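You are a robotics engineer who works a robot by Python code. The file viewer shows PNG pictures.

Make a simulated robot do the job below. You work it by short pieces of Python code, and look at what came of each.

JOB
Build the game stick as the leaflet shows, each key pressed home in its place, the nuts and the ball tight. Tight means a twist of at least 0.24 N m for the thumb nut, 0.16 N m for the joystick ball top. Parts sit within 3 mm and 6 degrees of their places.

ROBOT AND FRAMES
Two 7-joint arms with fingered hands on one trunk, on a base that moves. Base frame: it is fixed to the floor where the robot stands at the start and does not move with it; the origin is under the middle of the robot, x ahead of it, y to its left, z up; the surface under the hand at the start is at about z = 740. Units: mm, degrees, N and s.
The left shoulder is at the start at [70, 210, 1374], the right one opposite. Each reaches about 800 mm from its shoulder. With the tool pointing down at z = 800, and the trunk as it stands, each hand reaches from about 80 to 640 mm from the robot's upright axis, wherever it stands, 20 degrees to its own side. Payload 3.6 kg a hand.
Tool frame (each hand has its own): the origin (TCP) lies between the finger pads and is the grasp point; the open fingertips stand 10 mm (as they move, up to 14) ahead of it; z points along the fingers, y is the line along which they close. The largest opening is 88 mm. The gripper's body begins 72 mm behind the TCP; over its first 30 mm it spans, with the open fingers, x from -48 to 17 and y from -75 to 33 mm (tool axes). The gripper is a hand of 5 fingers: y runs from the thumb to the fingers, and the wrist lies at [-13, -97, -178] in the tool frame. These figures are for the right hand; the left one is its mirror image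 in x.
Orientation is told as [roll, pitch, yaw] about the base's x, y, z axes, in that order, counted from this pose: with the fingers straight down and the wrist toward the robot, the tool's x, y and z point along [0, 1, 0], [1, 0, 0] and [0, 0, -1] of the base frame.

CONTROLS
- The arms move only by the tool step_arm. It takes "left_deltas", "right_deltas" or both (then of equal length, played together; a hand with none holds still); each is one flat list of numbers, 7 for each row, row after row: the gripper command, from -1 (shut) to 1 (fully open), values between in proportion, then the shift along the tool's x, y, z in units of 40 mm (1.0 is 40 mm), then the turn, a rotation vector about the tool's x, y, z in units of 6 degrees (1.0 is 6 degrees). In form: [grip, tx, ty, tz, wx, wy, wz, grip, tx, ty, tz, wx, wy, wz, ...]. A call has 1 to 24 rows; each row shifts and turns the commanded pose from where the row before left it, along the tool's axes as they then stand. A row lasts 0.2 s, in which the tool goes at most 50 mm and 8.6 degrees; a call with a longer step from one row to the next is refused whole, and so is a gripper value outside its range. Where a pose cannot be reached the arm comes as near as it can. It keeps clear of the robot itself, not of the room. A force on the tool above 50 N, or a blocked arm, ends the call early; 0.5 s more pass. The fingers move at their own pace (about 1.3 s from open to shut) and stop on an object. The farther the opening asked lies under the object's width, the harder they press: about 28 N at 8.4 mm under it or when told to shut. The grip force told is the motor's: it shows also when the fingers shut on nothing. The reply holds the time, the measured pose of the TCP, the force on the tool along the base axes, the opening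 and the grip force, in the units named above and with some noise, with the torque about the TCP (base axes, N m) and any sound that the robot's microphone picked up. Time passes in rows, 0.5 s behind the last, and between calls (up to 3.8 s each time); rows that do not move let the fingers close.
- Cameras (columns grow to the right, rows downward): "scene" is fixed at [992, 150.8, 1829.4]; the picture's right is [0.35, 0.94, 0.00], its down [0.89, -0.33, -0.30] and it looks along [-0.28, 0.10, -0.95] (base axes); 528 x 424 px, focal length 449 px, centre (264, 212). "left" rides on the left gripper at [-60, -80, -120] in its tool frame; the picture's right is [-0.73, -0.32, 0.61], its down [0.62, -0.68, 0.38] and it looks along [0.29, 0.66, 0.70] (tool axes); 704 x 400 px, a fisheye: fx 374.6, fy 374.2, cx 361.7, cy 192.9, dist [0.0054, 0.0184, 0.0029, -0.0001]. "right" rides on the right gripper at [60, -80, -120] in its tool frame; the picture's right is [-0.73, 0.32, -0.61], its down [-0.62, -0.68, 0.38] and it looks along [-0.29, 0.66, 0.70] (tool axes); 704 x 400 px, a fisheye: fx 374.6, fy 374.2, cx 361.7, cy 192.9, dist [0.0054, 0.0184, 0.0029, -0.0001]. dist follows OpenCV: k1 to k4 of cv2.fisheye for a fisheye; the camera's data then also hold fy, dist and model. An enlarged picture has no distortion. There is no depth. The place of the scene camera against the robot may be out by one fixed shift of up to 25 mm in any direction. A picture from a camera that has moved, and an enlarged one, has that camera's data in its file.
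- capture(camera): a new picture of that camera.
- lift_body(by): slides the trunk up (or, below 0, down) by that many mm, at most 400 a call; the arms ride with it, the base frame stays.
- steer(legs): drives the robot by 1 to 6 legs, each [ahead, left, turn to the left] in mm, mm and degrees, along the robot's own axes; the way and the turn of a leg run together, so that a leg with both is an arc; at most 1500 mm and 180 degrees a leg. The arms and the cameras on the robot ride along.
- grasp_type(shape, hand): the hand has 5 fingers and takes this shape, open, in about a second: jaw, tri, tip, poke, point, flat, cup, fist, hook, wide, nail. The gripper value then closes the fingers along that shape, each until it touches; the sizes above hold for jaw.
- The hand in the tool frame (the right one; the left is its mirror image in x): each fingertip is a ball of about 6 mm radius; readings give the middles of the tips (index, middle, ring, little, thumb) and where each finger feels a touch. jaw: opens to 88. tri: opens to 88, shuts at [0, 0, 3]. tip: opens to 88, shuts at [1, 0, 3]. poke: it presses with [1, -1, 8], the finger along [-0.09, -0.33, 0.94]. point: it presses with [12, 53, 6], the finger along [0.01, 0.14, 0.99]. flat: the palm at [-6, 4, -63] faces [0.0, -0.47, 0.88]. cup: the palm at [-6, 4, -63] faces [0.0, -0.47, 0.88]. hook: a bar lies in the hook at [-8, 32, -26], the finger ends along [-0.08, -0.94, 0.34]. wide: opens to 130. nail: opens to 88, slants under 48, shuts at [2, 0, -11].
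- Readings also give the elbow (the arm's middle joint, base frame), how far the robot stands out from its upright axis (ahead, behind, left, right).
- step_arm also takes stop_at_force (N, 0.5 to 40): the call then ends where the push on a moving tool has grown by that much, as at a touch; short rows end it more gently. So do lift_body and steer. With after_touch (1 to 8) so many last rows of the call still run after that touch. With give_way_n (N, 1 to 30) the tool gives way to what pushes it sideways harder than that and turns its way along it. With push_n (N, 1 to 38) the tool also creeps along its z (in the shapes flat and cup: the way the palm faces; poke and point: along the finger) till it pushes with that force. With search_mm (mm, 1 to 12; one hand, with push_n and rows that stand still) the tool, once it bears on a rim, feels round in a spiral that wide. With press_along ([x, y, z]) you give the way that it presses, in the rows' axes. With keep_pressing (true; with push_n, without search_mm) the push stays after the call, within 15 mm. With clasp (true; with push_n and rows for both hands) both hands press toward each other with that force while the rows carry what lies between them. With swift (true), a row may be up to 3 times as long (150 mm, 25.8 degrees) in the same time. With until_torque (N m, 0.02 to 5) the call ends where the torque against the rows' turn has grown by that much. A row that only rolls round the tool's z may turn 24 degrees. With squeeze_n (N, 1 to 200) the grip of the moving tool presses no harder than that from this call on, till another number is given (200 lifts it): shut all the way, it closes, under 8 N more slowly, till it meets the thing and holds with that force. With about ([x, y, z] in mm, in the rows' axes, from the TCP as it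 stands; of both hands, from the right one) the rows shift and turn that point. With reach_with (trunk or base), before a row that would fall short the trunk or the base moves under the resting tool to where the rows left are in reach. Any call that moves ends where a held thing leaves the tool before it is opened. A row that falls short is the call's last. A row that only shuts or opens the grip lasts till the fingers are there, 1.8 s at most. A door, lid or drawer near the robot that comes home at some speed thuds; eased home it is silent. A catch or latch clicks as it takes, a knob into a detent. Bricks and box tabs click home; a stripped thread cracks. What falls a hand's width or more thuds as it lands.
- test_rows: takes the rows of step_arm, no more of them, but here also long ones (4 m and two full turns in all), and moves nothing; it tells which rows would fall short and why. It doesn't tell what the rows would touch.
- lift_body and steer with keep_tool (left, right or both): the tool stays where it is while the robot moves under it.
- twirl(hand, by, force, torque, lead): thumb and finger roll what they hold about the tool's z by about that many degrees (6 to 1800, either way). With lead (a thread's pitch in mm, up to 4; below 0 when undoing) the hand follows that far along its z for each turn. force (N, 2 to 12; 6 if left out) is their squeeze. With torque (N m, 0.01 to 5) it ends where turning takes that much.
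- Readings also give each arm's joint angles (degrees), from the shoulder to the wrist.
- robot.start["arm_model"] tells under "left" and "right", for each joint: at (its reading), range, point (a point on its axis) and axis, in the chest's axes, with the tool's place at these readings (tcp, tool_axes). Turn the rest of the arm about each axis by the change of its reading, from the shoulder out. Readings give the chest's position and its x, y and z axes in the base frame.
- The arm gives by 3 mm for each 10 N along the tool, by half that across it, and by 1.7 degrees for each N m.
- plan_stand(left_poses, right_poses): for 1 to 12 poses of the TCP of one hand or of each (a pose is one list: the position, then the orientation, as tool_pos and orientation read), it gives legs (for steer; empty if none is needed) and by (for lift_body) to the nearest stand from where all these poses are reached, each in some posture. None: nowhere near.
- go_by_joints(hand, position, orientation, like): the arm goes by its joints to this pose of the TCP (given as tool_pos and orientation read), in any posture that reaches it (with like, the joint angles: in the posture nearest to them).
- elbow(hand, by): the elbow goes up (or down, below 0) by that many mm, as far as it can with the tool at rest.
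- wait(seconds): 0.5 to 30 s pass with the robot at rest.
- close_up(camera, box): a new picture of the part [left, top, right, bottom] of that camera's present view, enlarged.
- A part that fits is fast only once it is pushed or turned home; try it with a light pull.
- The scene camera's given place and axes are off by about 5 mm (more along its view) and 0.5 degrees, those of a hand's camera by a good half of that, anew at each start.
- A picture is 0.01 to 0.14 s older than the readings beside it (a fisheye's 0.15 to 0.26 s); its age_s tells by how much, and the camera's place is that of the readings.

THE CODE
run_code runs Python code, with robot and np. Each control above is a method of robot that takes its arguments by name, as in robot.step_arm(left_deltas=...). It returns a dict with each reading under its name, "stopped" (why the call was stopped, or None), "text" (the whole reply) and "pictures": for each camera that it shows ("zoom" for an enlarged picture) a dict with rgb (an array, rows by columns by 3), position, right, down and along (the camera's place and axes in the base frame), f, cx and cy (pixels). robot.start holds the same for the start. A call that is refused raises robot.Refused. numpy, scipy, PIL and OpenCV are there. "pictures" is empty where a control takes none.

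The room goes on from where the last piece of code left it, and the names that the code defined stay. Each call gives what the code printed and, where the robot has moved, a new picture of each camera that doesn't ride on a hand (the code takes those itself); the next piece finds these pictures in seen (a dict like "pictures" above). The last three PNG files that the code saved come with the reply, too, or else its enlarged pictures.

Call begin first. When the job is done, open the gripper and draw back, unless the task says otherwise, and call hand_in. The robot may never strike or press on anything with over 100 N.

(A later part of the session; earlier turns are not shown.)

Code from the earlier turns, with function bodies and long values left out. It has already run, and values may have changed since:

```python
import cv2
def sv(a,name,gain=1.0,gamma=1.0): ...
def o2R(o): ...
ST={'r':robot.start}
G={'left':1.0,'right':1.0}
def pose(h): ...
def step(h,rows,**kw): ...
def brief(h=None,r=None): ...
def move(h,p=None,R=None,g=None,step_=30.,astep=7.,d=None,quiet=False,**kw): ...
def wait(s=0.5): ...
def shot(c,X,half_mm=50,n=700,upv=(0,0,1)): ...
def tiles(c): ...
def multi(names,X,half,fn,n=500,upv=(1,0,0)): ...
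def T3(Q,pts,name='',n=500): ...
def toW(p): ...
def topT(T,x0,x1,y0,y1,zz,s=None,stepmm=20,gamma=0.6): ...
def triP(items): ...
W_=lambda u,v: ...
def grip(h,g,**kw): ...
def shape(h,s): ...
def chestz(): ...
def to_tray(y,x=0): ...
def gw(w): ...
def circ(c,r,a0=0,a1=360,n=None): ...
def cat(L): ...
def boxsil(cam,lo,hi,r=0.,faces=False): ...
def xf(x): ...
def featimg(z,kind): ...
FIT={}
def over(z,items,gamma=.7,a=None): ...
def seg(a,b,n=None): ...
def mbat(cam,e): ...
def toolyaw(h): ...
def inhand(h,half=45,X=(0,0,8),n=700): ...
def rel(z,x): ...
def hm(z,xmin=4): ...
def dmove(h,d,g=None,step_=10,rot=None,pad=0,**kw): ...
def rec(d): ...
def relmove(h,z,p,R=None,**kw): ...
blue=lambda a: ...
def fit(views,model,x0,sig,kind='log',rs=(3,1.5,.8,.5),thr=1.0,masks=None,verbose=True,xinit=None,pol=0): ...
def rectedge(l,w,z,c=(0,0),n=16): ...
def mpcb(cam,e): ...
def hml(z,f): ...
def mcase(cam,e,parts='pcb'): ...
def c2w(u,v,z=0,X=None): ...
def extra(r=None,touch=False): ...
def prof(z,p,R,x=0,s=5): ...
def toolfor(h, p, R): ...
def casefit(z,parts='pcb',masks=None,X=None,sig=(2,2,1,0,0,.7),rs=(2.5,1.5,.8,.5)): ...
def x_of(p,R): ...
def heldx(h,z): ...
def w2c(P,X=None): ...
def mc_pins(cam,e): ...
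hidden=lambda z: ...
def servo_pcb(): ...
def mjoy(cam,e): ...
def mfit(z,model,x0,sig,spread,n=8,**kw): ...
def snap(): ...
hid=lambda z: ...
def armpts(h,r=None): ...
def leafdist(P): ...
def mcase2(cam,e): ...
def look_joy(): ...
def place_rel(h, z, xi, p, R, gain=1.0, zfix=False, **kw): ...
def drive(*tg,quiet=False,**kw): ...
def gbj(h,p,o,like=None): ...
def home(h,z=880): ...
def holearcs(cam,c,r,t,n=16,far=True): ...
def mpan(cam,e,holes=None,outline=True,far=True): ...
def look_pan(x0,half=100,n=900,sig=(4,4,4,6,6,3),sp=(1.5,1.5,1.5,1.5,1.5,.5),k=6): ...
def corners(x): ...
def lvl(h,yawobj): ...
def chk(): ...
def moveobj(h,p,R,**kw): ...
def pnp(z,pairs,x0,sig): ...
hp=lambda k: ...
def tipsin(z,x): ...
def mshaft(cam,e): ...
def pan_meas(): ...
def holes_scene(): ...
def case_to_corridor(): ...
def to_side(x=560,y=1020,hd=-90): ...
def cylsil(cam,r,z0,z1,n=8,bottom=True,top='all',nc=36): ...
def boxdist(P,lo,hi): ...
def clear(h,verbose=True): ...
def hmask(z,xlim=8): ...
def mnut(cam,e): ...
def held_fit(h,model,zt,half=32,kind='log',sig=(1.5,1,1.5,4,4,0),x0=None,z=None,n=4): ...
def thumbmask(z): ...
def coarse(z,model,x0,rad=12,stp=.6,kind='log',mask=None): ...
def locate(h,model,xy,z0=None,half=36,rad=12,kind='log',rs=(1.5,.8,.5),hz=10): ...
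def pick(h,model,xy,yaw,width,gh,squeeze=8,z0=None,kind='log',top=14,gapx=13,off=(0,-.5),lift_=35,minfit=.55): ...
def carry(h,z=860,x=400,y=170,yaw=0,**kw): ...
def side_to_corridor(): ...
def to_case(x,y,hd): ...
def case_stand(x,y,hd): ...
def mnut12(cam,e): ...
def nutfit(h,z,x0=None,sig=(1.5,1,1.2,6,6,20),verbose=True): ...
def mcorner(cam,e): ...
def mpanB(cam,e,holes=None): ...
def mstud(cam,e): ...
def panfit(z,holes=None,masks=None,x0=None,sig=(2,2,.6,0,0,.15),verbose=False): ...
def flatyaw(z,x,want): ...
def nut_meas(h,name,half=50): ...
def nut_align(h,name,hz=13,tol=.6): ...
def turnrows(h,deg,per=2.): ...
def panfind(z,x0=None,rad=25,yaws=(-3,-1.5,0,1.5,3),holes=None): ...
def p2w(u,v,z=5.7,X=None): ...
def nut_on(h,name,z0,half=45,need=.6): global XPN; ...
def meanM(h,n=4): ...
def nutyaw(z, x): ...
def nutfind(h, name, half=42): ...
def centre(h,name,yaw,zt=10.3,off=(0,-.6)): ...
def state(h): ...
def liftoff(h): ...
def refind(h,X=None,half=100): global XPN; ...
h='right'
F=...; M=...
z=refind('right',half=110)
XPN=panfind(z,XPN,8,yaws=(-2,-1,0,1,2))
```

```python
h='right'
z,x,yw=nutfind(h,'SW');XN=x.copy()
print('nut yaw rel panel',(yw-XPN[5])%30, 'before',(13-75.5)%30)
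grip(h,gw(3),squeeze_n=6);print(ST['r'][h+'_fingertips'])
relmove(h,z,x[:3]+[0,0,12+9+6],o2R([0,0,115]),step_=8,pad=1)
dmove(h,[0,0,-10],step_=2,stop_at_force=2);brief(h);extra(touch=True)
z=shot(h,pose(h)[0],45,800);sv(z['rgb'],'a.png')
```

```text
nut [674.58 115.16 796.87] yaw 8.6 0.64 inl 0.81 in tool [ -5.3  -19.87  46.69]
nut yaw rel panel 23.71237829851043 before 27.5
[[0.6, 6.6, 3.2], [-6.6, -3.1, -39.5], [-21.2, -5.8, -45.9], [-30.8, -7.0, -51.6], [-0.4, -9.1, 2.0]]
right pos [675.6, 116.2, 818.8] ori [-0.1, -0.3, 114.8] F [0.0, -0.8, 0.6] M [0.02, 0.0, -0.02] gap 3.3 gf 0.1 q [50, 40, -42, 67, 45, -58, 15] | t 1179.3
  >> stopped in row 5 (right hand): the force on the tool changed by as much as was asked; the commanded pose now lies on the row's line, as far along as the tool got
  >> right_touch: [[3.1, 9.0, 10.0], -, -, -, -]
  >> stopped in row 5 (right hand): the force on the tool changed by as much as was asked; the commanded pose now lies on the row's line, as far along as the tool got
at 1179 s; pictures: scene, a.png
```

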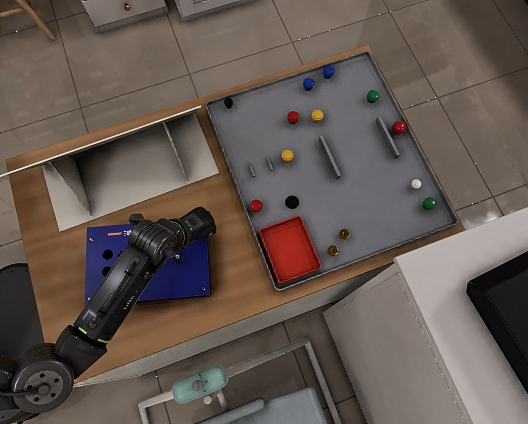

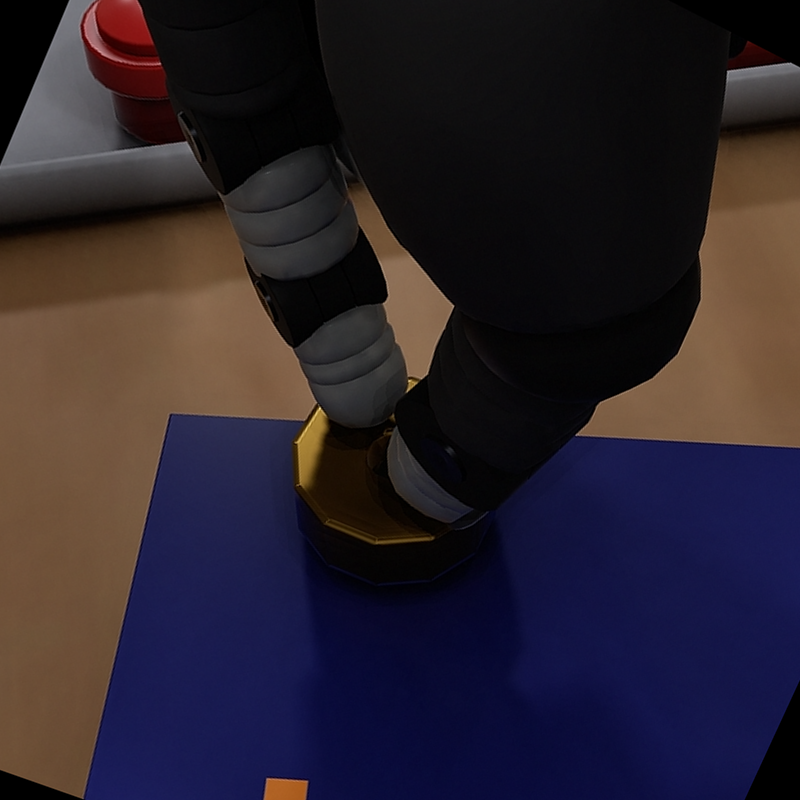

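```python
def rd(h,tag=''):
    r=ST['r'];F=np.array(r.get(h+'_mean force',r[h+'_contact_force']));R=pose(h)[1]
    print(tag,'p',r[h+'_tool_pos'],'yaw',r[h+'_orientation'][2],'Ftool',np.round(R.T@F,1),'M',r[h+'_moment'],'gap',r[h+'_finger_gap'],r[h+'_gripper_force'],np.array(r[h+'_fingertips'])[[0,1,4]].tolist(),r.get(h+'_touch'),r.get('heard') or '')
g=G[h]
step(h,[[g,0,0,0,0,0,0]]*8,push_n=8);rd(h)
for k in range(4):
    step(h,[[g,-.5/40*2,0,0,0,0,0]]*2,push_n=8);rd(h)
dmove(h,[0,0,8],step_=4);rd(h)
```

```text
p [675.2, 116.4, 818.5] yaw 114.8 Ftool [-0.9  0.9 -7.3] M [0.01, 0.04, 0.0] gap 2.9 0.1 [[0.6, 6.4, 3.0], [-6.6, -3.1, -39.5], [0.0, -7.0, 2.8]] [[3.0, 7.9, 9.7], None, None, None, [3.0, -8.2, 9.9]] 
 p [675.6, 116.2, 818.5] yaw 114.9 Ftool [ 2.5 -0.9 -7.4] M [0.03, 0.05, 0.03] gap 4.2 0.0 [[0.7, 7.3, 3.3], [-6.6, -3.1, -39.5], [-0.9, -11.9, 3.4]] [[1.8, 8.7, 10.0], None, None, None, None] 
 p [677.5, 116.2, 819.4] yaw 114.9 Ftool [ 2.4 -3.7 -9.1] M [-0.04, 0.02, 0.05] gap 1.3 0.0 [[0.9, 7.5, 4.0], [-6.6, -3.1, -39.5], [0.4, -8.6, 3.1]] [[3.0, 10.0, 11.4], None, None, None, [2.7, -12.2, 10.2]] 
 p [678.2, 118.9, 817.9] yaw 115.0 Ftool [ 2.  -0.7 -7.4] M [-0.04, 0.06, -0.01] gap 4.1 0.1 [[0.9, 9.5, 3.4], [-6.6, -3.1, -39.5], [0.7, -8.5, 3.5]] [[2.5, 10.0, 10.3], None, None, None, [3.6, -11.1, 9.8]] 
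 p [680.2, 119.3, 819.6] yaw 115.1 Ftool [ 3.8 -0.2 -7.6] M [0.08, 0.1, 0.03] gap 1.3 0.0 [[1.5, 7.3, 3.9], [-6.6, -3.1, -39.5], [0.2, -9.3, 2.9]] [[3.8, 9.3, 10.8], None, None, None, None] 
 p [683.0, 118.5, 822.4] yaw 115.0 Ftool [-0.4 -0.1  0.2] M [-0.01, -0.02, 0.0] gap 4.3 0.2 [[1.8, 8.6, 2.7], [-6.6, -3.1, -39.5], [-0.5, -8.3, 3.2]] None
at 1187 s; pictures: scene
```

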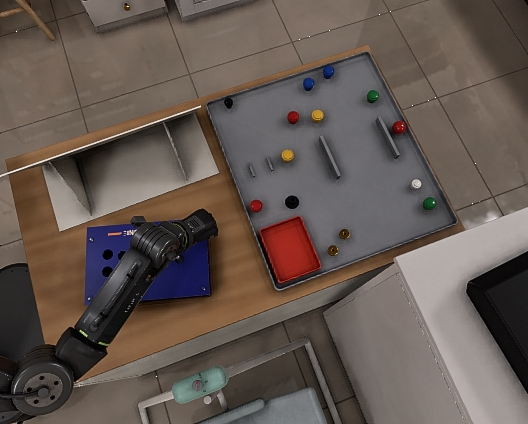

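```python
h='right'
Rt=o2R([0,0,115])
z,x,yw=nutfind(h,'SW');XN=x.copy()
relmove(h,z,x[:3]+[0,0,12+9+3]+Rt@[3,1,0],Rt,step_=8,pad=1)
dmove(h,[0,0,-8],step_=2,stop_at_force=2);rd(h)
g=G[h]
step(h,[[g,0,0,0,0,0,0]]*10,push_n=20);rd(h)
step(h,[[g,-3/40,0,0,0,0,0]]*3);rd(h,'drag')
for k in range(3):wait(.5);rd(h,'w')
step(h,[[g,3/40,0,0,0,0,0]]*3);rd(h,'back')
for k in range(3):wait(.5);rd(h,'w')
dmove(h,[0,0,12],step_=4);rd(h)
```

```text
nut [675.3 115.2 796.9] yaw 8.7 0.64 inl 0.87 in tool [ 8.34 -0.13 25.59]
 p [670.6, 115.7, 818.4] yaw 114.9 Ftool [ 0.2 -0.2 -1.2] M [0.0, 0.01, -0.02] gap 3.5 0.0 [[0.9, 6.5, 3.1], [-6.6, -3.1, -39.5], [-0.4, -8.8, 2.9]] [None, None, None, None, [2.4, -12.1, 9.7]] 
 p [669.9, 114.5, 818.5] yaw 115.1 Ftool [ -0.3  -2.  -17.2] M [-0.21, -0.09, 0.02] gap 4.0 0.1 [[1.1, 7.7, 2.9], [-6.6, -3.1, -39.5], [-1.2, -8.8, 1.4]] [[-0.1, 9.9, 10.7], None, None, None, [0.5, -11.1, 9.6]] 
drag p [675.0, 118.7, 818.0] yaw 115.0 Ftool [  3.3  -0.2 -18.3] M [-0.04, 0.11, 0.0] gap 1.9 0.1 [[1.0, 4.5, 3.0], [-6.6, -3.1, -39.5], [4.0, -7.8, 4.3]] [[3.0, 6.6, 10.2], None, None, None, [6.7, -11.1, 9.5]] 
w p [675.1, 118.8, 817.8] yaw 115.0 Ftool [  4.1  -1.2 -18.5] M [-0.11, 0.04, -0.01] gap 2.4 0.1 [[0.7, 5.6, 2.9], [-6.6, -3.1, -39.5], [1.3, -6.6, 2.4]] [[3.0, 7.6, 8.9], None, None, None, [2.5, -7.4, 9.6]] 
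w p [675.5, 118.4, 818.6] yaw 115.0 Ftool [  4.   -0.7 -18.4] M [-0.01, 0.05, -0.01] gap 4.6 0.0 [[1.6, 5.8, 2.7], [-6.6, -3.1, -39.5], [-1.3, -6.6, 2.0]] [[4.2, 7.0, 8.8], None, None, None, [0.4, -9.5, 9.5]] 
w p [675.6, 118.0, 818.5] yaw 115.0 Ftool [  4.5  -1.4 -17.9] M [-0.09, 0.07, 0.01] gap 5.3 0.0 [[1.2, 7.3, 2.7], [-6.6, -3.1, -39.5], [-2.1, -6.3, 1.4]] [[3.9, 7.1, 8.9], None, None, None, [1.1, -8.9, 9.0]] 
back p [672.6, 115.9, 818.1] yaw 114.8 Ftool [ -3.9   0.2 -19.1] M [-0.14, -0.18, 0.02] gap 3.1 0.0 [[-1.1, 16.8, 3.8], [-6.6, -3.1, -39.5], [-4.2, -9.0, 3.0]] [None, None, None, None, [-1.6, -11.7, 9.6]] 
w p [673.4, 116.5, 819.4] yaw 115.0 Ftool [ -4.8   0.4 -17.8] M [-0.14, -0.17, 0.03] gap 5.8 0.1 [[1.1, 9.2, 4.0], [-6.6, -3.1, -39.5], [-4.4, -9.1, 2.2]] [[-0.7, 10.1, 10.3], None, None, None, [-0.8, -11.5, 9.9]] 
w p [672.9, 116.6, 818.8] yaw 115.0 Ftool [ -6.4   0.9 -17.8] M [-0.16, -0.1, 0.1] gap 4.4 0.0 [[1.1, 9.2, 4.0], [-6.6, -3.1, -39.5], [-1.4, -9.4, 1.5]] [[0.5, 9.6, 10.0], None, None, None, [1.3, -11.9, 9.9]] 
w p [672.8, 116.6, 818.9] yaw 115.0 Ftool [ -6.7   0.9 -18.1] M [-0.19, -0.04, 0.1] gap 4.0 0.1 [[1.1, 9.2, 4.0], [-6.6, -3.1, -39.5], [2.2, -8.9, 1.8]] [[-0.1, 10.0, 10.8], None, None, None, [5.0, -11.5, 10.2]] 
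 p [673.2, 116.0, 820.4] yaw 115.0 Ftool [ 0.7  0.9 -0.1] M [0.02, -0.06, -0.02] gap 3.2 0.1 [[1.2, 6.9, 2.5], [-6.6, -3.1, -39.5], [3.6, -10.7, 2.1]] None
at 1200 s; pictures: scene, 1188_zoom.png
```

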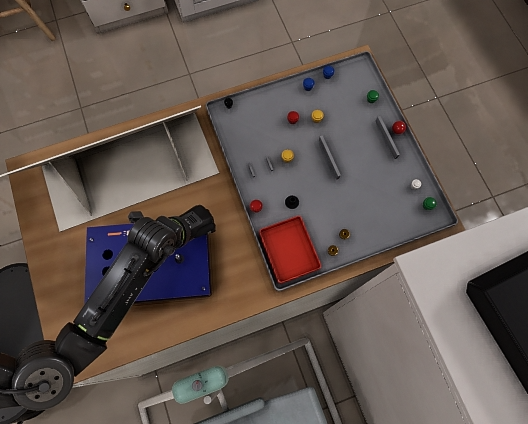

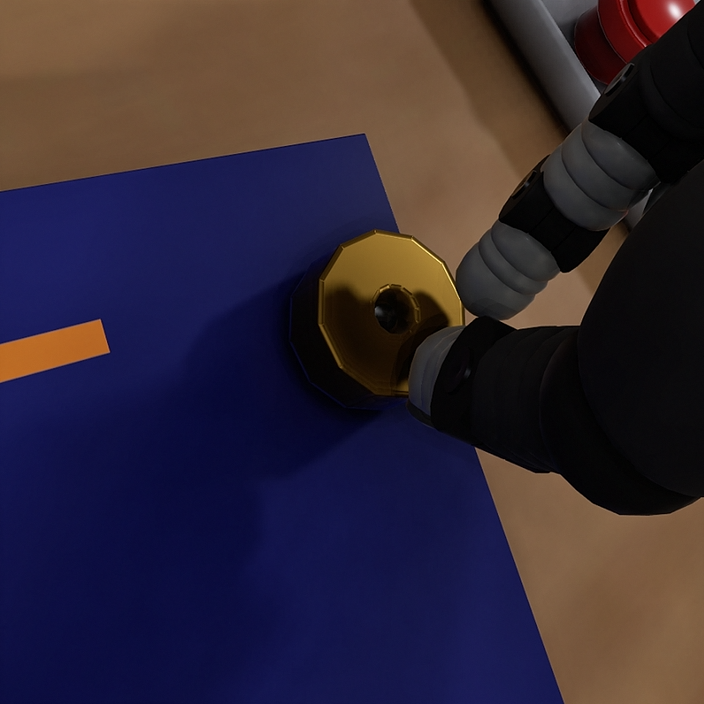

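```python
h='right'
dmove(h,[0,0,10],step_=5)
for k in range(5):
    r=wait(.5);print(np.array(r['right_fingertips'])[[0,4]].tolist(),r['right_finger_gap'],np.array(r['left_fingertips'])[[0,4]].tolist(),r['left_finger_gap'])
grip(h,gw(30),squeeze_n=200)
for k in range(4):
    r=wait(.5);print(np.array(r['right_fingertips'])[[0,4]].tolist(),r['right_finger_gap'])
```

```text
[[1.2, 6.9, 2.5], [-0.2, -8.9, 2.7]] 4.0 [[0.2, 24.9, 4.3], [0.2, -26.9, 2.9]] 37.0
[[1.2, 6.9, 2.5], [-0.2, -8.9, 2.7]] 4.0 [[0.2, 24.9, 4.3], [0.2, -26.9, 2.9]] 37.0
[[1.2, 6.9, 2.5], [-0.2, -8.9, 2.7]] 4.0 [[0.2, 24.9, 4.3], [0.2, -26.9, 2.9]] 37.0
[[1.2, 6.9, 2.5], [-0.2, -8.9, 2.7]] 4.0 [[0.2, 24.9, 4.3], [0.2, -26.9, 2.9]] 37.0
[[1.2, 6.9, 2.5], [-0.2, -8.9, 2.7]] 4.0 [[0.2, 24.9, 4.3], [0.2, -26.9, 2.9]] 37.0
[[0.0, 20.9, 3.1], [0.1, -21.9, 2.2]] 30.6
[[0.0, 20.9, 3.1], [0.1, -21.9, 2.2]] 30.6
[[0.0, 20.9, 3.1], [0.1, -21.9, 2.2]] 30.6
[[0.0, 20.9, 3.1], [0.1, -21.9, 2.2]] 30.6
at 1206 s; pictures: scene
```

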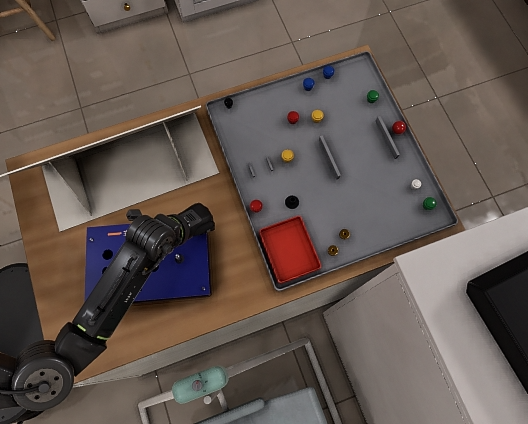

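```python
h='right'
grip(h,gw(36))
z,x,yw=centre(h,'SW',115,zt=12.5);XN=x.copy()
for sq in (8,16,22,28):
    grip(h,-1,squeeze_n=sq if sq<28 else 200);rd(h,'sq%d'%sq)
    for k in range(3):wait(.5);rd(h,'  ')
    F=ST['r'][h+'_mean force']
    if np.hypot(*F[:2])>6:break
grip(h,-1,squeeze_n=8)
```

```text
nut [675.01 115.59 796.88] yaw 8.7 0.69 inl 0.85 in tool [-3.51 -1.89 33.1 ]
nut [675.07 114.83 796.88] yaw 8.9 0.68 inl 0.81 in tool [ 0.52 -1.86 33.13]
nut [675.35 114.31 796.92] yaw 9.0 0.56 inl 0.62 in tool [ 0.54  0.34 12.88]
nut [675.37 114.3  796.92] yaw 8.8 0.57 inl 0.73 in tool [ 0.52  0.32 12.98]
nut [674.77 115.29 796.89] yaw 9.1 0.58 inl 0.76 in tool [-0.03 -1.45 11.77]
sq8 p [675.5, 115.3, 808.4] yaw 115.0 Ftool [-0.1 -0.4 -0.2] M [0.0, 0.0, -0.03] gap 21.6 8.3 [[0.9, 15.3, 3.4], [-7.0, -3.0, -47.1], [-0.5, -16.4, 1.5]] [[1.0, 11.9, 3.5], None, None, None, [0.7, -11.6, 2.0]] 
   p [675.4, 115.3, 808.5] yaw 115.0 Ftool [-0.3 -1.3 -0. ] M [-0.01, -0.01, 0.04] gap 21.6 7.5 [[0.9, 15.3, 3.4], [-7.5, -2.4, -48.5], [-0.5, -16.4, 1.5]] [[1.1, 12.0, 3.1], None, None, None, [-0.2, -12.4, 1.8]] 
   p [675.4, 115.3, 808.4] yaw 115.0 Ftool [-0.4 -0.9  0.2] M [0.01, -0.01, 0.0] gap 21.6 7.9 [[0.9, 15.3, 3.4], [-6.7, -2.3, -49.0], [-0.5, -16.4, 1.5]] [[0.8, 12.1, 2.9], None, None, None, [-0.7, -12.8, 2.1]] 
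   p [675.4, 115.3, 808.5] yaw 115.0 Ftool [-0.6 -0.9 -0.3] M [-0.01, -0.03, 0.01] gap 21.6 7.8 [[0.9, 15.3, 3.4], [-6.7, -2.3, -49.0], [-0.5, -16.4, 1.5]] [[0.2, 11.6, 3.2], None, None, None, [-0.3, -11.7, 1.6]] 
sq16 p [675.3, 115.2, 808.4] yaw 115.0 Ftool [ 0.3 -0.8  0. ] M [0.01, -0.03, -0.03] gap 20.5 16.9 [[-0.6, 15.3, 3.2], [-6.7, -2.3, -49.0], [-0.5, -16.4, 1.5]] [[1.1, 12.0, 3.1], None, None, None, [0.0, -11.7, 1.7]] 
   p [675.2, 115.2, 809.8] yaw 114.8 Ftool [-1.9 -1.5  0.1] M [0.02, -0.02, -0.06] gap 20.6 15.9 [[2.9, 15.5, 2.3], [-6.7, -2.3, -49.0], [0.6, -15.9, 1.6]] [[2.4, 11.5, 3.9], None, None, None, [0.7, -11.7, 1.6]] 
   p [675.2, 115.2, 809.8] yaw 114.8 Ftool [-2.1 -2.1  0.3] M [-0.01, 0.02, -0.04] gap 20.6 16.5 [[2.9, 15.5, 2.3], [-6.7, -2.3, -49.0], [0.6, -15.9, 1.6]] [[2.4, 11.8, 2.8], None, None, None, [1.5, -11.3, 2.4]] 
   p [675.2, 115.2, 809.8] yaw 114.8 Ftool [-2.2 -1.7  0.3] M [0.02, 0.01, -0.03] gap 20.6 15.8 [[2.9, 15.5, 2.3], [-6.7, -2.3, -49.0], [0.6, -15.9, 1.6]] [[1.8, 11.1, 3.1], None, None, None, [0.5, -11.9, 2.5]] 
sq22 p [674.7, 115.6, 809.0] yaw 114.9 Ftool [-1.7 -1.5  0.4] M [0.01, -0.02, 0.0] gap 19.1 22.1 [[1.2, 14.4, 2.6], [-6.7, -2.3, -49.0], [0.6, -15.9, 1.6]] [[0.6, 11.7, 2.6], None, None, None, [0.7, -11.3, 2.2]] 
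   p [674.8, 115.6, 809.0] yaw 114.9 Ftool [-1.6 -1.4 -0.2] M [-0.02, 0.04, -0.01] gap 19.0 21.5 [[1.2, 14.4, 2.6], [-6.7, -2.3, -49.0], [0.6, -15.9, 1.6]] [[1.1, 12.6, 2.3], None, None, None, [1.0, -12.1, 2.1]] 
   p [674.8, 115.6, 809.0] yaw 114.9 Ftool [-1.5 -0.5  0.1] M [-0.06, -0.01, 0.0] gap 19.0 22.0 [[1.2, 14.4, 2.6], [-6.7, -2.3, -49.0], [0.6, -15.9, 1.6]] [[0.6, 11.6, 3.6], None, None, None, [1.2, -12.4, 1.9]] 
   p [674.8, 115.6, 809.0] yaw 114.9 Ftool [-1.4 -0.8 -0.3] M [0.01, -0.01, -0.01] gap 19.0 21.8 [[1.2, 14.4, 2.6], [-6.7, -2.3, -49.0], [0.6, -15.9, 1.6]] [[1.6, 11.9, 3.2], None, None, None, [0.8, -11.4, 2.3]] 
sq28 p [674.5, 115.4, 809.0] yaw 115.0 Ftool [-0.9 -0.4 -0.5] M [0.0, 0.0, 0.08] gap 18.1 28.1 [[-0.3, 13.6, 3.1], [-6.7, -2.3, -49.0], [0.9, -14.8, 2.7]] [[-0.2, 11.8, 2.5], None, None, None, [0.2, -12.1, 2.4]] 
   p [674.7, 115.3, 809.0] yaw 115.0 Ftool [-0.7 -1.6  0.4] M [0.0, 0.01, -0.02] gap 16.9 28.0 [[1.2, 15.7, 3.8], [-6.7, -2.3, -49.0], [0.9, -14.8, 2.7]] [[0.8, 12.1, 3.3], None, None, None, [0.8, -11.7, 2.6]] 
   p [674.7, 115.3, 809.0] yaw 115.0 Ftool [-0.7 -1.4  0. ] M [0.01, -0.02, 0.0] gap 16.8 28.3 [[1.2, 15.7, 3.8], [-6.7, -2.3, -49.0], [0.9, -14.8, 2.7]] [[1.0, 12.0, 2.6], None, None, None, [1.6, -12.8, 2.3]] 
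   p [674.7, 115.3, 809.0] yaw 115.0 Ftool [-1.1 -1.8 -0.2] M [0.02, 0.01, 0.01] gap 16.8 27.8 [[1.2, 15.7, 3.8], [-6.7, -2.3, -49.0], [0.9, -14.8, 2.7]] [[0.8, 12.6, 3.9], None, None, None, [1.0, -11.9, 2.6]]
at 1224 s; pictures: scene, 1225_zoom.png, 1229_zoom.png, 1233_zoom.png
```

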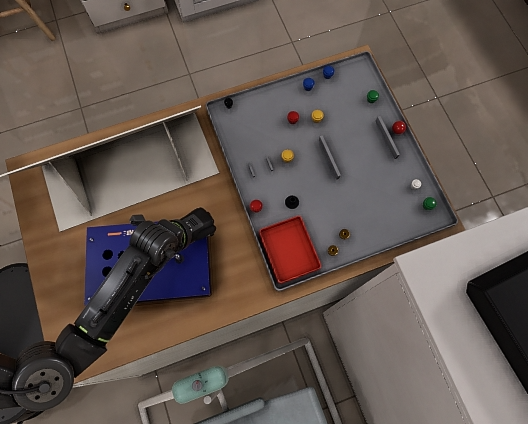

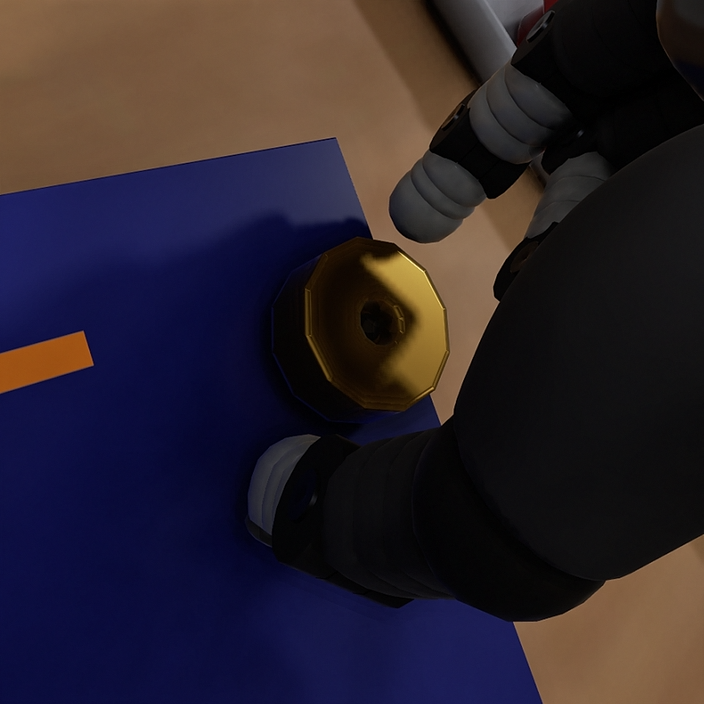

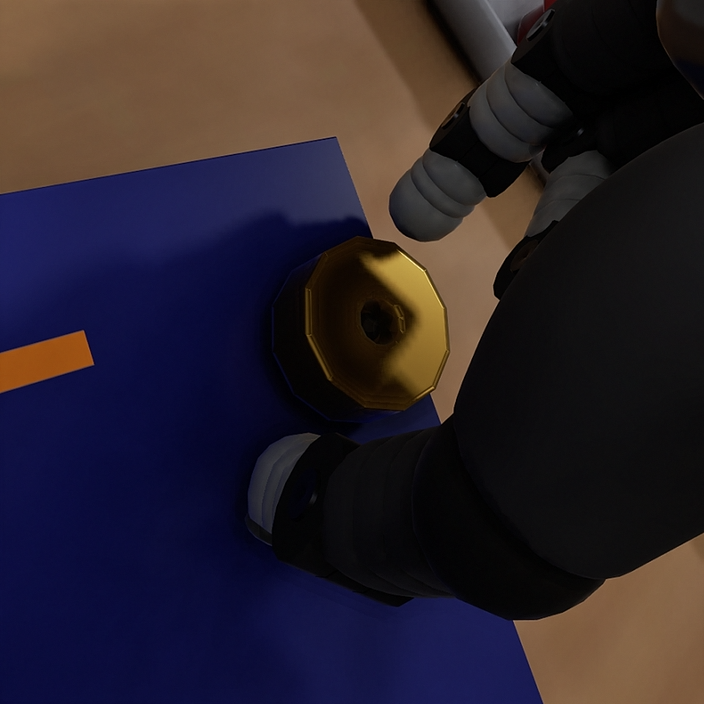

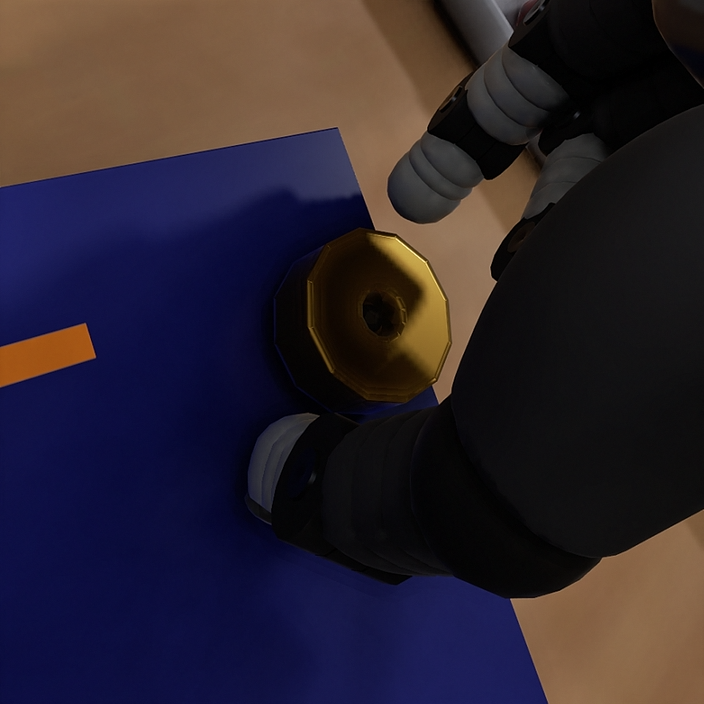

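```python
h='right'
grip(h,-1,squeeze_n=16);wait(.5);rd(h)
for k in range(6):
    step(h,[[-1,0,0,1.2/40,0,0,0],[-1,0,0,0,0,0,0],[-1,0,0,0,0,0,0],[-1,0,0,0,0,0,0]]);rd(h,k)
    if ST['r'][h+'_mean force'][2]>25:break
```

```text
p [668.6, 116.5, 809.5] yaw 115.2 Ftool [ 6.  -2.   0.3] M [-0.02, 0.0, 0.02] gap 14.1 16.3 [[1.6, 3.0, 0.2], [-6.7, -2.3, -49.0], [7.9, -2.3, -1.6]] None 
0 p [670.5, 115.3, 809.9] yaw 115.1 Ftool [ 4.5  2.1 -2.5] M [-0.01, -0.01, -0.01] gap 4.1 15.8 [[0.7, 8.0, 2.8], [-7.2, -3.3, -42.3], [6.5, 3.2, -1.0]] None 
1 p [671.6, 114.3, 808.1] yaw 115.1 Ftool [ 4.   4.6 -0.9] M [0.02, 0.04, 0.02] gap 3.9 16.0 [[0.7, 8.0, 2.8], [-6.9, -1.6, -49.1], [7.0, 4.7, -0.4]] None 
2 p [671.5, 114.7, 807.7] yaw 115.1 Ftool [ 3.9  4.3 -1.6] M [0.0, 0.0, 0.02] gap 4.2 16.4 [[0.7, 8.0, 2.8], [-6.9, -1.6, -49.1], [7.0, 4.7, -0.4]] None 
3 p [670.6, 114.7, 807.5] yaw 115.1 Ftool [ 4.9  4.2 -2.6] M [0.04, 0.03, 0.04] gap 3.8 15.4 [[0.7, 8.0, 2.8], [-6.9, -1.6, -49.1], [7.0, 4.7, -0.4]] None 
4 p [670.4, 115.8, 805.6] yaw 115.1 Ftool [ 3.8  3.8 -2.6] M [0.0, 0.01, 0.01] gap 3.8 16.0 [[1.1, 6.8, 1.4], [-6.9, -1.6, -49.1], [7.0, 4.7, -0.4]] None 
5 p [670.3, 114.2, 799.9] yaw 115.1 Ftool [ 4.1  2.3 -0.3] M [0.0, 0.02, 0.0] gap 5.0 16.2 [[3.9, -3.0, -1.3], [-6.9, -1.6, -49.1], [8.8, 10.1, -4.7]] None
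at 1232 s; pictures: scene
```

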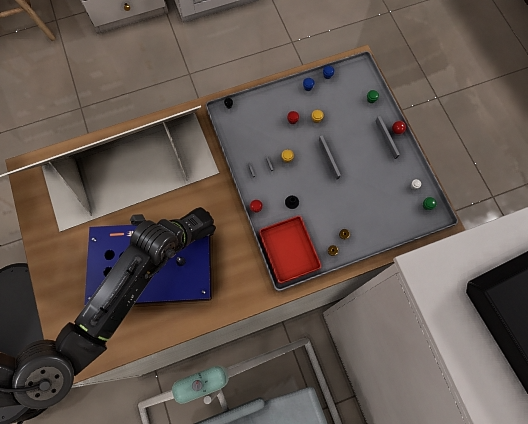

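```python
h='right'
z=shot(h,pose(h)[0],45,600);a=z['rgb']
liftoff(h);brief(h)
dmove(h,[0,0,15],step_=8)
z=refind(h,half=110);print(XPN,'from start',XPN[:2]-[699.6,.9])
sv(np.hstack([a,cv2.resize(over(z,[(mpanB,XPN)],gamma=.6),(600,600))]),'a.png')
```

```text
right pos [671.4, 114.5, 829.2] ori [0.3, -0.1, 115.1] F [-1.1, 0.1, 0.2] M [0.03, -0.01, 0.01] gap 22.8 gf 0.0 q [50, 39, -40, 68, 45, -60, 15] | t 1241.1
panel [713.96 -22.24 790.09   0.     0.    72.83] 127 0.88
[713.96 -22.24 790.09   0.     0.    72.83] from start [ 14.36 -23.14]
at 1243 s; pictures: scene, a.png
```

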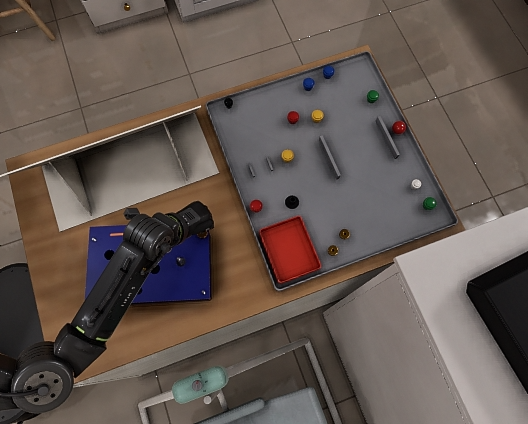

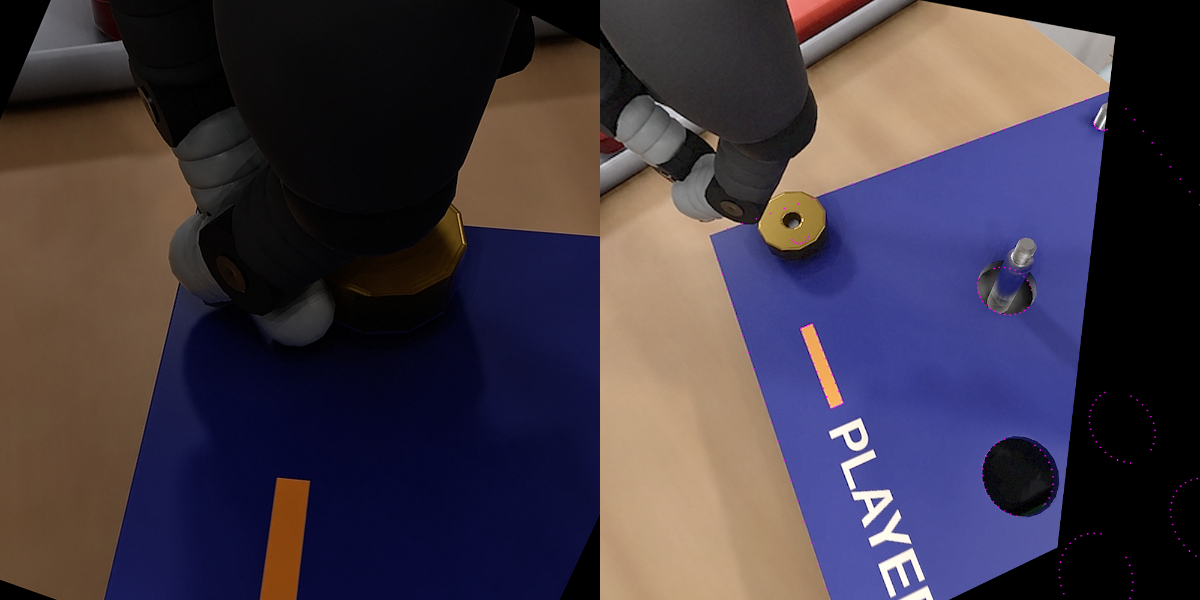

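```python
h='right'
rd(h)
dmove(h,[0,0,25],step_=10)
grip(h,1,squeeze_n=200);rd(h)
shape(h,'tip');rd(h)
grip(h,gw(36));rd(h)
z=inhand(h) if False else shot(h,pose(h)[0],60,600);sv(z['rgb'],'a.png')
```

```text
p [671.9, 113.7, 847.3] yaw 115.1 Ftool [ 0.2 -0.3  0.1] M [0.03, -0.03, 0.0] gap 22.8 0.0 [[3.7, -2.6, -4.1], [-7.6, -3.2, -40.2], [8.9, 2.6, -5.3]] None 
 p [671.2, 113.9, 870.6] yaw 115.1 Ftool [-0.1  0.   0.1] M [0.0, -0.01, 0.0] gap 3.8 0.0 [[3.0, -2.3, -0.1], [-7.6, -3.2, -40.2], [9.0, 5.1, -2.2]] None 
 p [671.2, 113.9, 870.6] yaw 115.1 Ftool [ 0.1 -0.   0.2] M [-0.02, -0.01, -0.03] gap 3.8 0.0 [[3.0, -2.3, -0.1], [-7.6, -3.2, -40.2], [9.0, 5.1, -2.2]] None 
 p [671.2, 113.9, 870.6] yaw 115.1 Ftool [ 0.   0.  -0.1] M [0.01, 0.0, 0.0] gap 22.2 0.0 [[2.4, -2.9, -4.2], [-7.6, -3.2, -40.2], [8.7, 2.6, -6.2]] None
at 1257 s; pictures: scene, a.png
```

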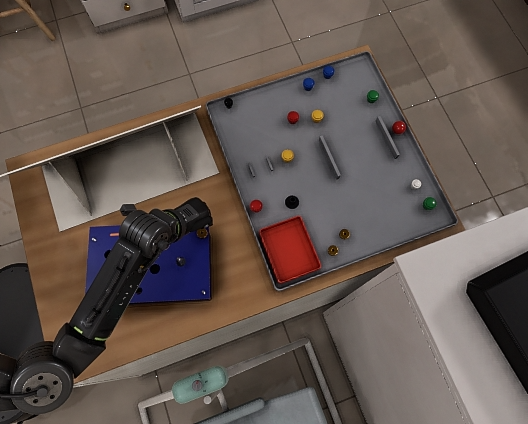

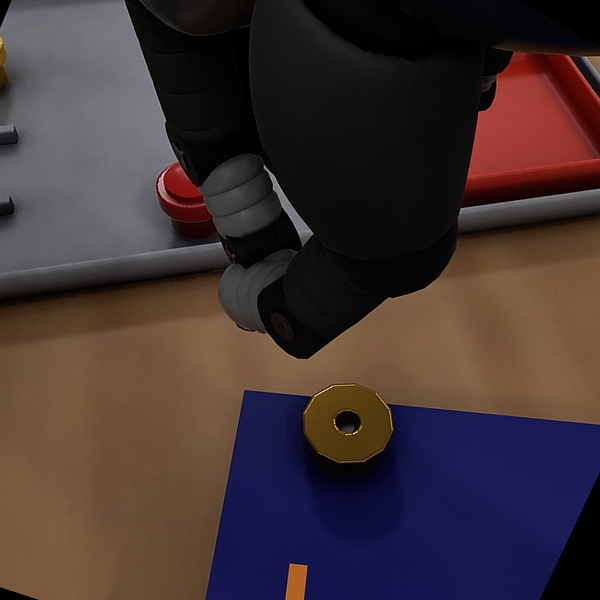

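```python
h='right'
shape(h,'hook');rd(h);print(ST['r'][h+'_fingertips'])
z=shot(h,pose(h)[0],70,600);sv(z['rgb'],'a.png')
```

```text
p [671.2, 113.9, 870.6] yaw 115.1 Ftool [ 0.7 -0.1 -0.4] M [-0.01, -0.01, -0.01] gap 40.2 0.1 [[6.6, 28.1, -12.8], [-8.9, 33.6, -7.8], [40.9, 40.5, -36.3]] None 
[[6.6, 28.1, -12.8], [-8.9, 33.6, -7.8], [-24.8, 27.8, -10.7], [-40.0, 20.3, -24.7], [40.9, 40.5, -36.3]]
at 1261 s; pictures: scene, a.png
```

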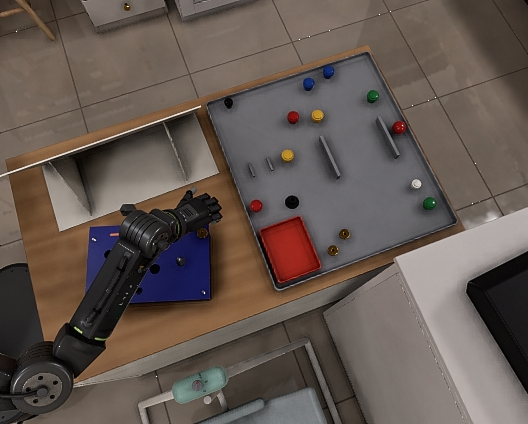

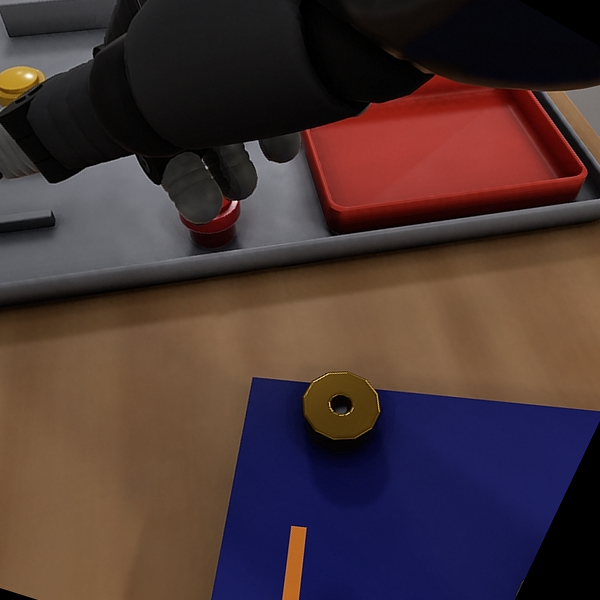

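```python
h='right'
shape(h,'poke');print(ST['r'][h+'_fingertips'])
Rt=o2R([0,0,115])
c=p2w(126,-68.6);move(h,[c[0]-0,c[1],845],Rt,step_=12,quiet=True)
z,x,yw=nutfind(h,'SW');XN=x.copy();print('rel yaw',(yw-XPN[5])%30)
tipc=np.array(ST['r'][h+'_fingertips'][0])
# tip over chord x=+7 (tool), start at y=+7 and drag toward -y
tgt=x[:3]+Rt@[7,6,0]+[0,0,12+6+4]-Rt@tipc
relmove(h,z,tgt,Rt,step_=8,pad=1)
dmove(h,[0,0,-9],step_=2,stop_at_force=2);rd(h)
g=G[h]
step(h,[[g,0,0,0,0,0,0]]*8,push_n=12,press_along=[0,0,1]);rd(h)
z=shot(h,pose(h)[0],45,600);a=z['rgb']
for k in range(5):
    step(h,[[g,0,-3/40,0,0,0,0]]);rd(h,'drag')
for k in range(2):wait(.5);rd(h,'w')
z=shot(h,pose(h)[0],45,600);sv(np.hstack([a,z['rgb']]),'a.png')
dmove(h,[0,0,15],step_=4)
```

```text
[[0.6, 7.1, 4.5], [-7.3, -3.2, -35.5], [-21.4, -6.1, -41.8], [-33.4, -6.8, -46.4], [8.8, 0.7, -33.0]]
nut [685.19 117.75 797.09] yaw 6.9 0.72 inl 0.9 in tool [ 2.75 -1.63 47.71]
rel yaw 24.068034180268825
 p [678.3, 119.9, 816.8] yaw 115.1 Ftool [ 0.4 -0.  -1.7] M [-0.01, 0.0, -0.01] gap 0.0 0.0 [[1.7, 0.6, 2.2], [-7.2, -2.8, -39.1], [5.0, -3.3, -34.7]] [[2.9, 2.9, 8.9], None, None, None, None] 
 p [676.7, 120.8, 817.2] yaw 115.0 Ftool [-0.5  1.7 -9.7] M [0.03, 0.03, 0.03] gap 0.0 0.1 [[2.7, -1.0, 2.6], [-7.2, -2.8, -39.1], [5.0, -3.3, -34.7]] [[3.9, 1.6, 8.1], None, None, None, None] 
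drag p [677.6, 119.4, 817.1] yaw 115.0 Ftool [ -0.    2.1 -14.1] M [0.09, 0.06, -0.04] gap 0.0 0.1 [[1.5, 0.9, 3.7], [-7.2, -2.8, -39.1], [5.0, -3.3, -34.7]] [[3.2, 3.5, 8.9], None, None, None, None] 
drag p [678.9, 116.0, 816.8] yaw 115.1 Ftool [ -0.1   3.7 -14.6] M [0.12, 0.08, -0.01] gap 0.0 0.0 [[1.2, 3.3, 4.1], [-7.2, -2.8, -39.1], [5.0, -3.3, -34.7]] [[1.6, 7.8, 10.0], None, None, None, None] 
drag p [679.7, 114.7, 819.0] yaw 115.1 Ftool [  0.8   5.1 -11.9] M [0.15, 0.06, -0.02] gap 0.0 0.1 [[0.8, 5.6, 3.8], [-7.2, -2.8, -39.1], [5.0, -3.3, -34.7]] [[2.7, 9.0, 9.4], None, None, None, None] 
drag p [680.9, 111.8, 815.5] yaw 115.1 Ftool [ 1.2  5.3 -9.3] M [0.06, 0.04, -0.01] gap 0.0 0.1 [[2.5, -1.8, 2.7], [-7.2, -2.8, -39.1], [5.0, -3.3, -34.7]] [[3.9, 1.7, 8.0], None, None, None, None] 
drag p [681.8, 108.1, 818.9] yaw 115.0 Ftool [ 0.6  6.3 -9.9] M [0.06, 0.1, -0.01] gap 0.0 0.1 [[2.2, 0.8, 2.7], [-7.2, -2.8, -39.1], [5.0, -3.3, -34.7]] [[4.5, 5.0, 9.4], None, None, None, None] 
w p [681.5, 108.5, 818.7] yaw 114.9 Ftool [  1.4   6.4 -10.7] M [0.07, 0.09, -0.04] gap 0.0 0.1 [[2.2, 0.8, 2.7], [-7.2, -2.8, -39.1], [5.0, -3.3, -34.7]] [[2.7, 4.3, 9.1], None, None, None, None] 
w p [681.5, 108.5, 818.7] yaw 114.9 Ftool [  1.6   6.1 -10.3] M [0.06, 0.1, -0.01] gap 0.0 0.0 [[2.2, 0.8, 2.7], [-7.2, -2.8, -39.1], [5.0, -3.3, -34.7]] [[3.2, 4.5, 9.0], None, None, None, None]
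at 1275 s; pictures: scene, a.png
```

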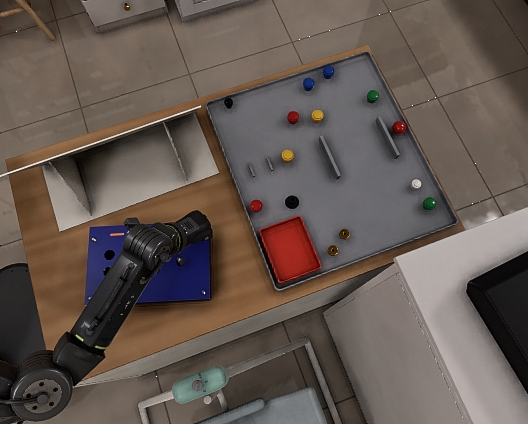

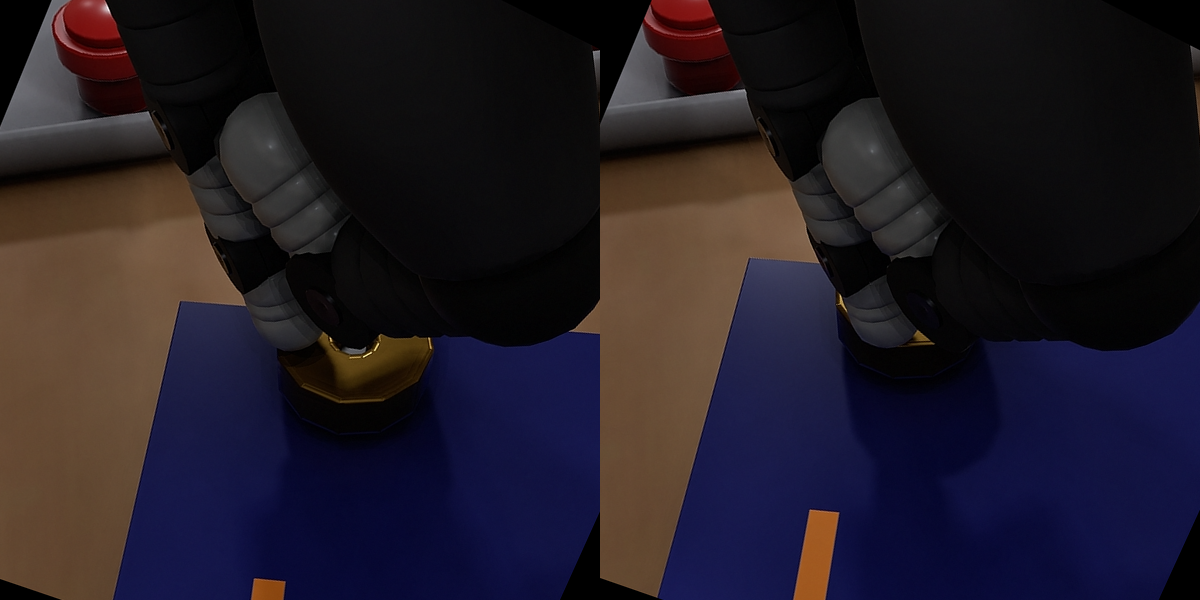

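```python
h='right'
dmove(h,[0,0,15],step_=8)
shape(h,'tip');grip(h,gw(36),squeeze_n=200)
z,x,yw=centre(h,'SW',122,zt=10.8);print('rel yaw',(yw-XPN[5])%30)
def stroke(h,deg=24,per=8,w=14,tq=.27,op=36):
    g=gw(w);grip(h,g,squeeze_n=200);rd(h,'shut')
    r=step(h,turnrows(h,deg,per),until_torque=tq);rd(h,'turn');print('   ',r['stopped'])
    grip(h,gw(op));rd(h,'open');return r
r=stroke(h)
z,x,yw=nutfind(h,'SW');print('rel yaw',(yw-XPN[5])%30)
```

```text
nut [685.59 117.84 797.1 ] yaw 7.1 0.75 inl 0.89 in tool [-5.8   9.25 44.11]
nut [684.85 118.79 797.14] yaw 6.9 0.75 inl 0.92 in tool [-1.32 -0.42 45.79]
nut [685.08 118.35 797.15] yaw 6.5 0.52 inl 0.89 in tool [ 2.05 -1.3   9.36]
nut [684.57 118.29 797.11] yaw 7.0 0.54 inl 0.88 in tool [ 0.36 -0.71 10.37]
rel yaw 24.168034084901393
shut p [683.7, 118.5, 807.2] yaw 121.7 Ftool [-0.1  0.6 -0.1] M [0.0, -0.01, 0.03] gap 15.7 5.6 [[2.5, 13.7, 3.8], [-6.3, -3.1, -46.7], [0.7, -17.1, 3.2]] [[2.1, 10.7, 3.9], None, None, None, [-0.5, -12.6, 2.5]] 
turn p [686.1, 118.6, 808.2] yaw 97.9 Ftool [1.1 4.1 0.1] M [0.02, 0.0, 0.12] gap 17.2 10.2 [[0.7, 15.5, 3.7], [-7.6, -1.5, -49.0], [-3.6, -16.5, 2.7]] [[-0.2, 11.6, 4.1], None, None, None, [-1.9, -13.6, 2.4]] 
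    None
open p [684.7, 117.7, 807.3] yaw 97.8 Ftool [0.6 1.1 0.1] M [0.0, 0.0, 0.01] gap 37.1 0.1 [[0.5, 23.9, 2.6], [-6.7, -2.5, -40.3], [-0.6, -24.6, 1.7]] None 
nut [684.98 118.49 797.19] yaw 6.3 0.49 inl 0.96 in tool [-0.23  0.57 10.06]
rel yaw 23.468034275636256
at 1291 s; pictures: scene, 1317_zoom.png, 1321_zoom.png, 1327_zoom.png
```

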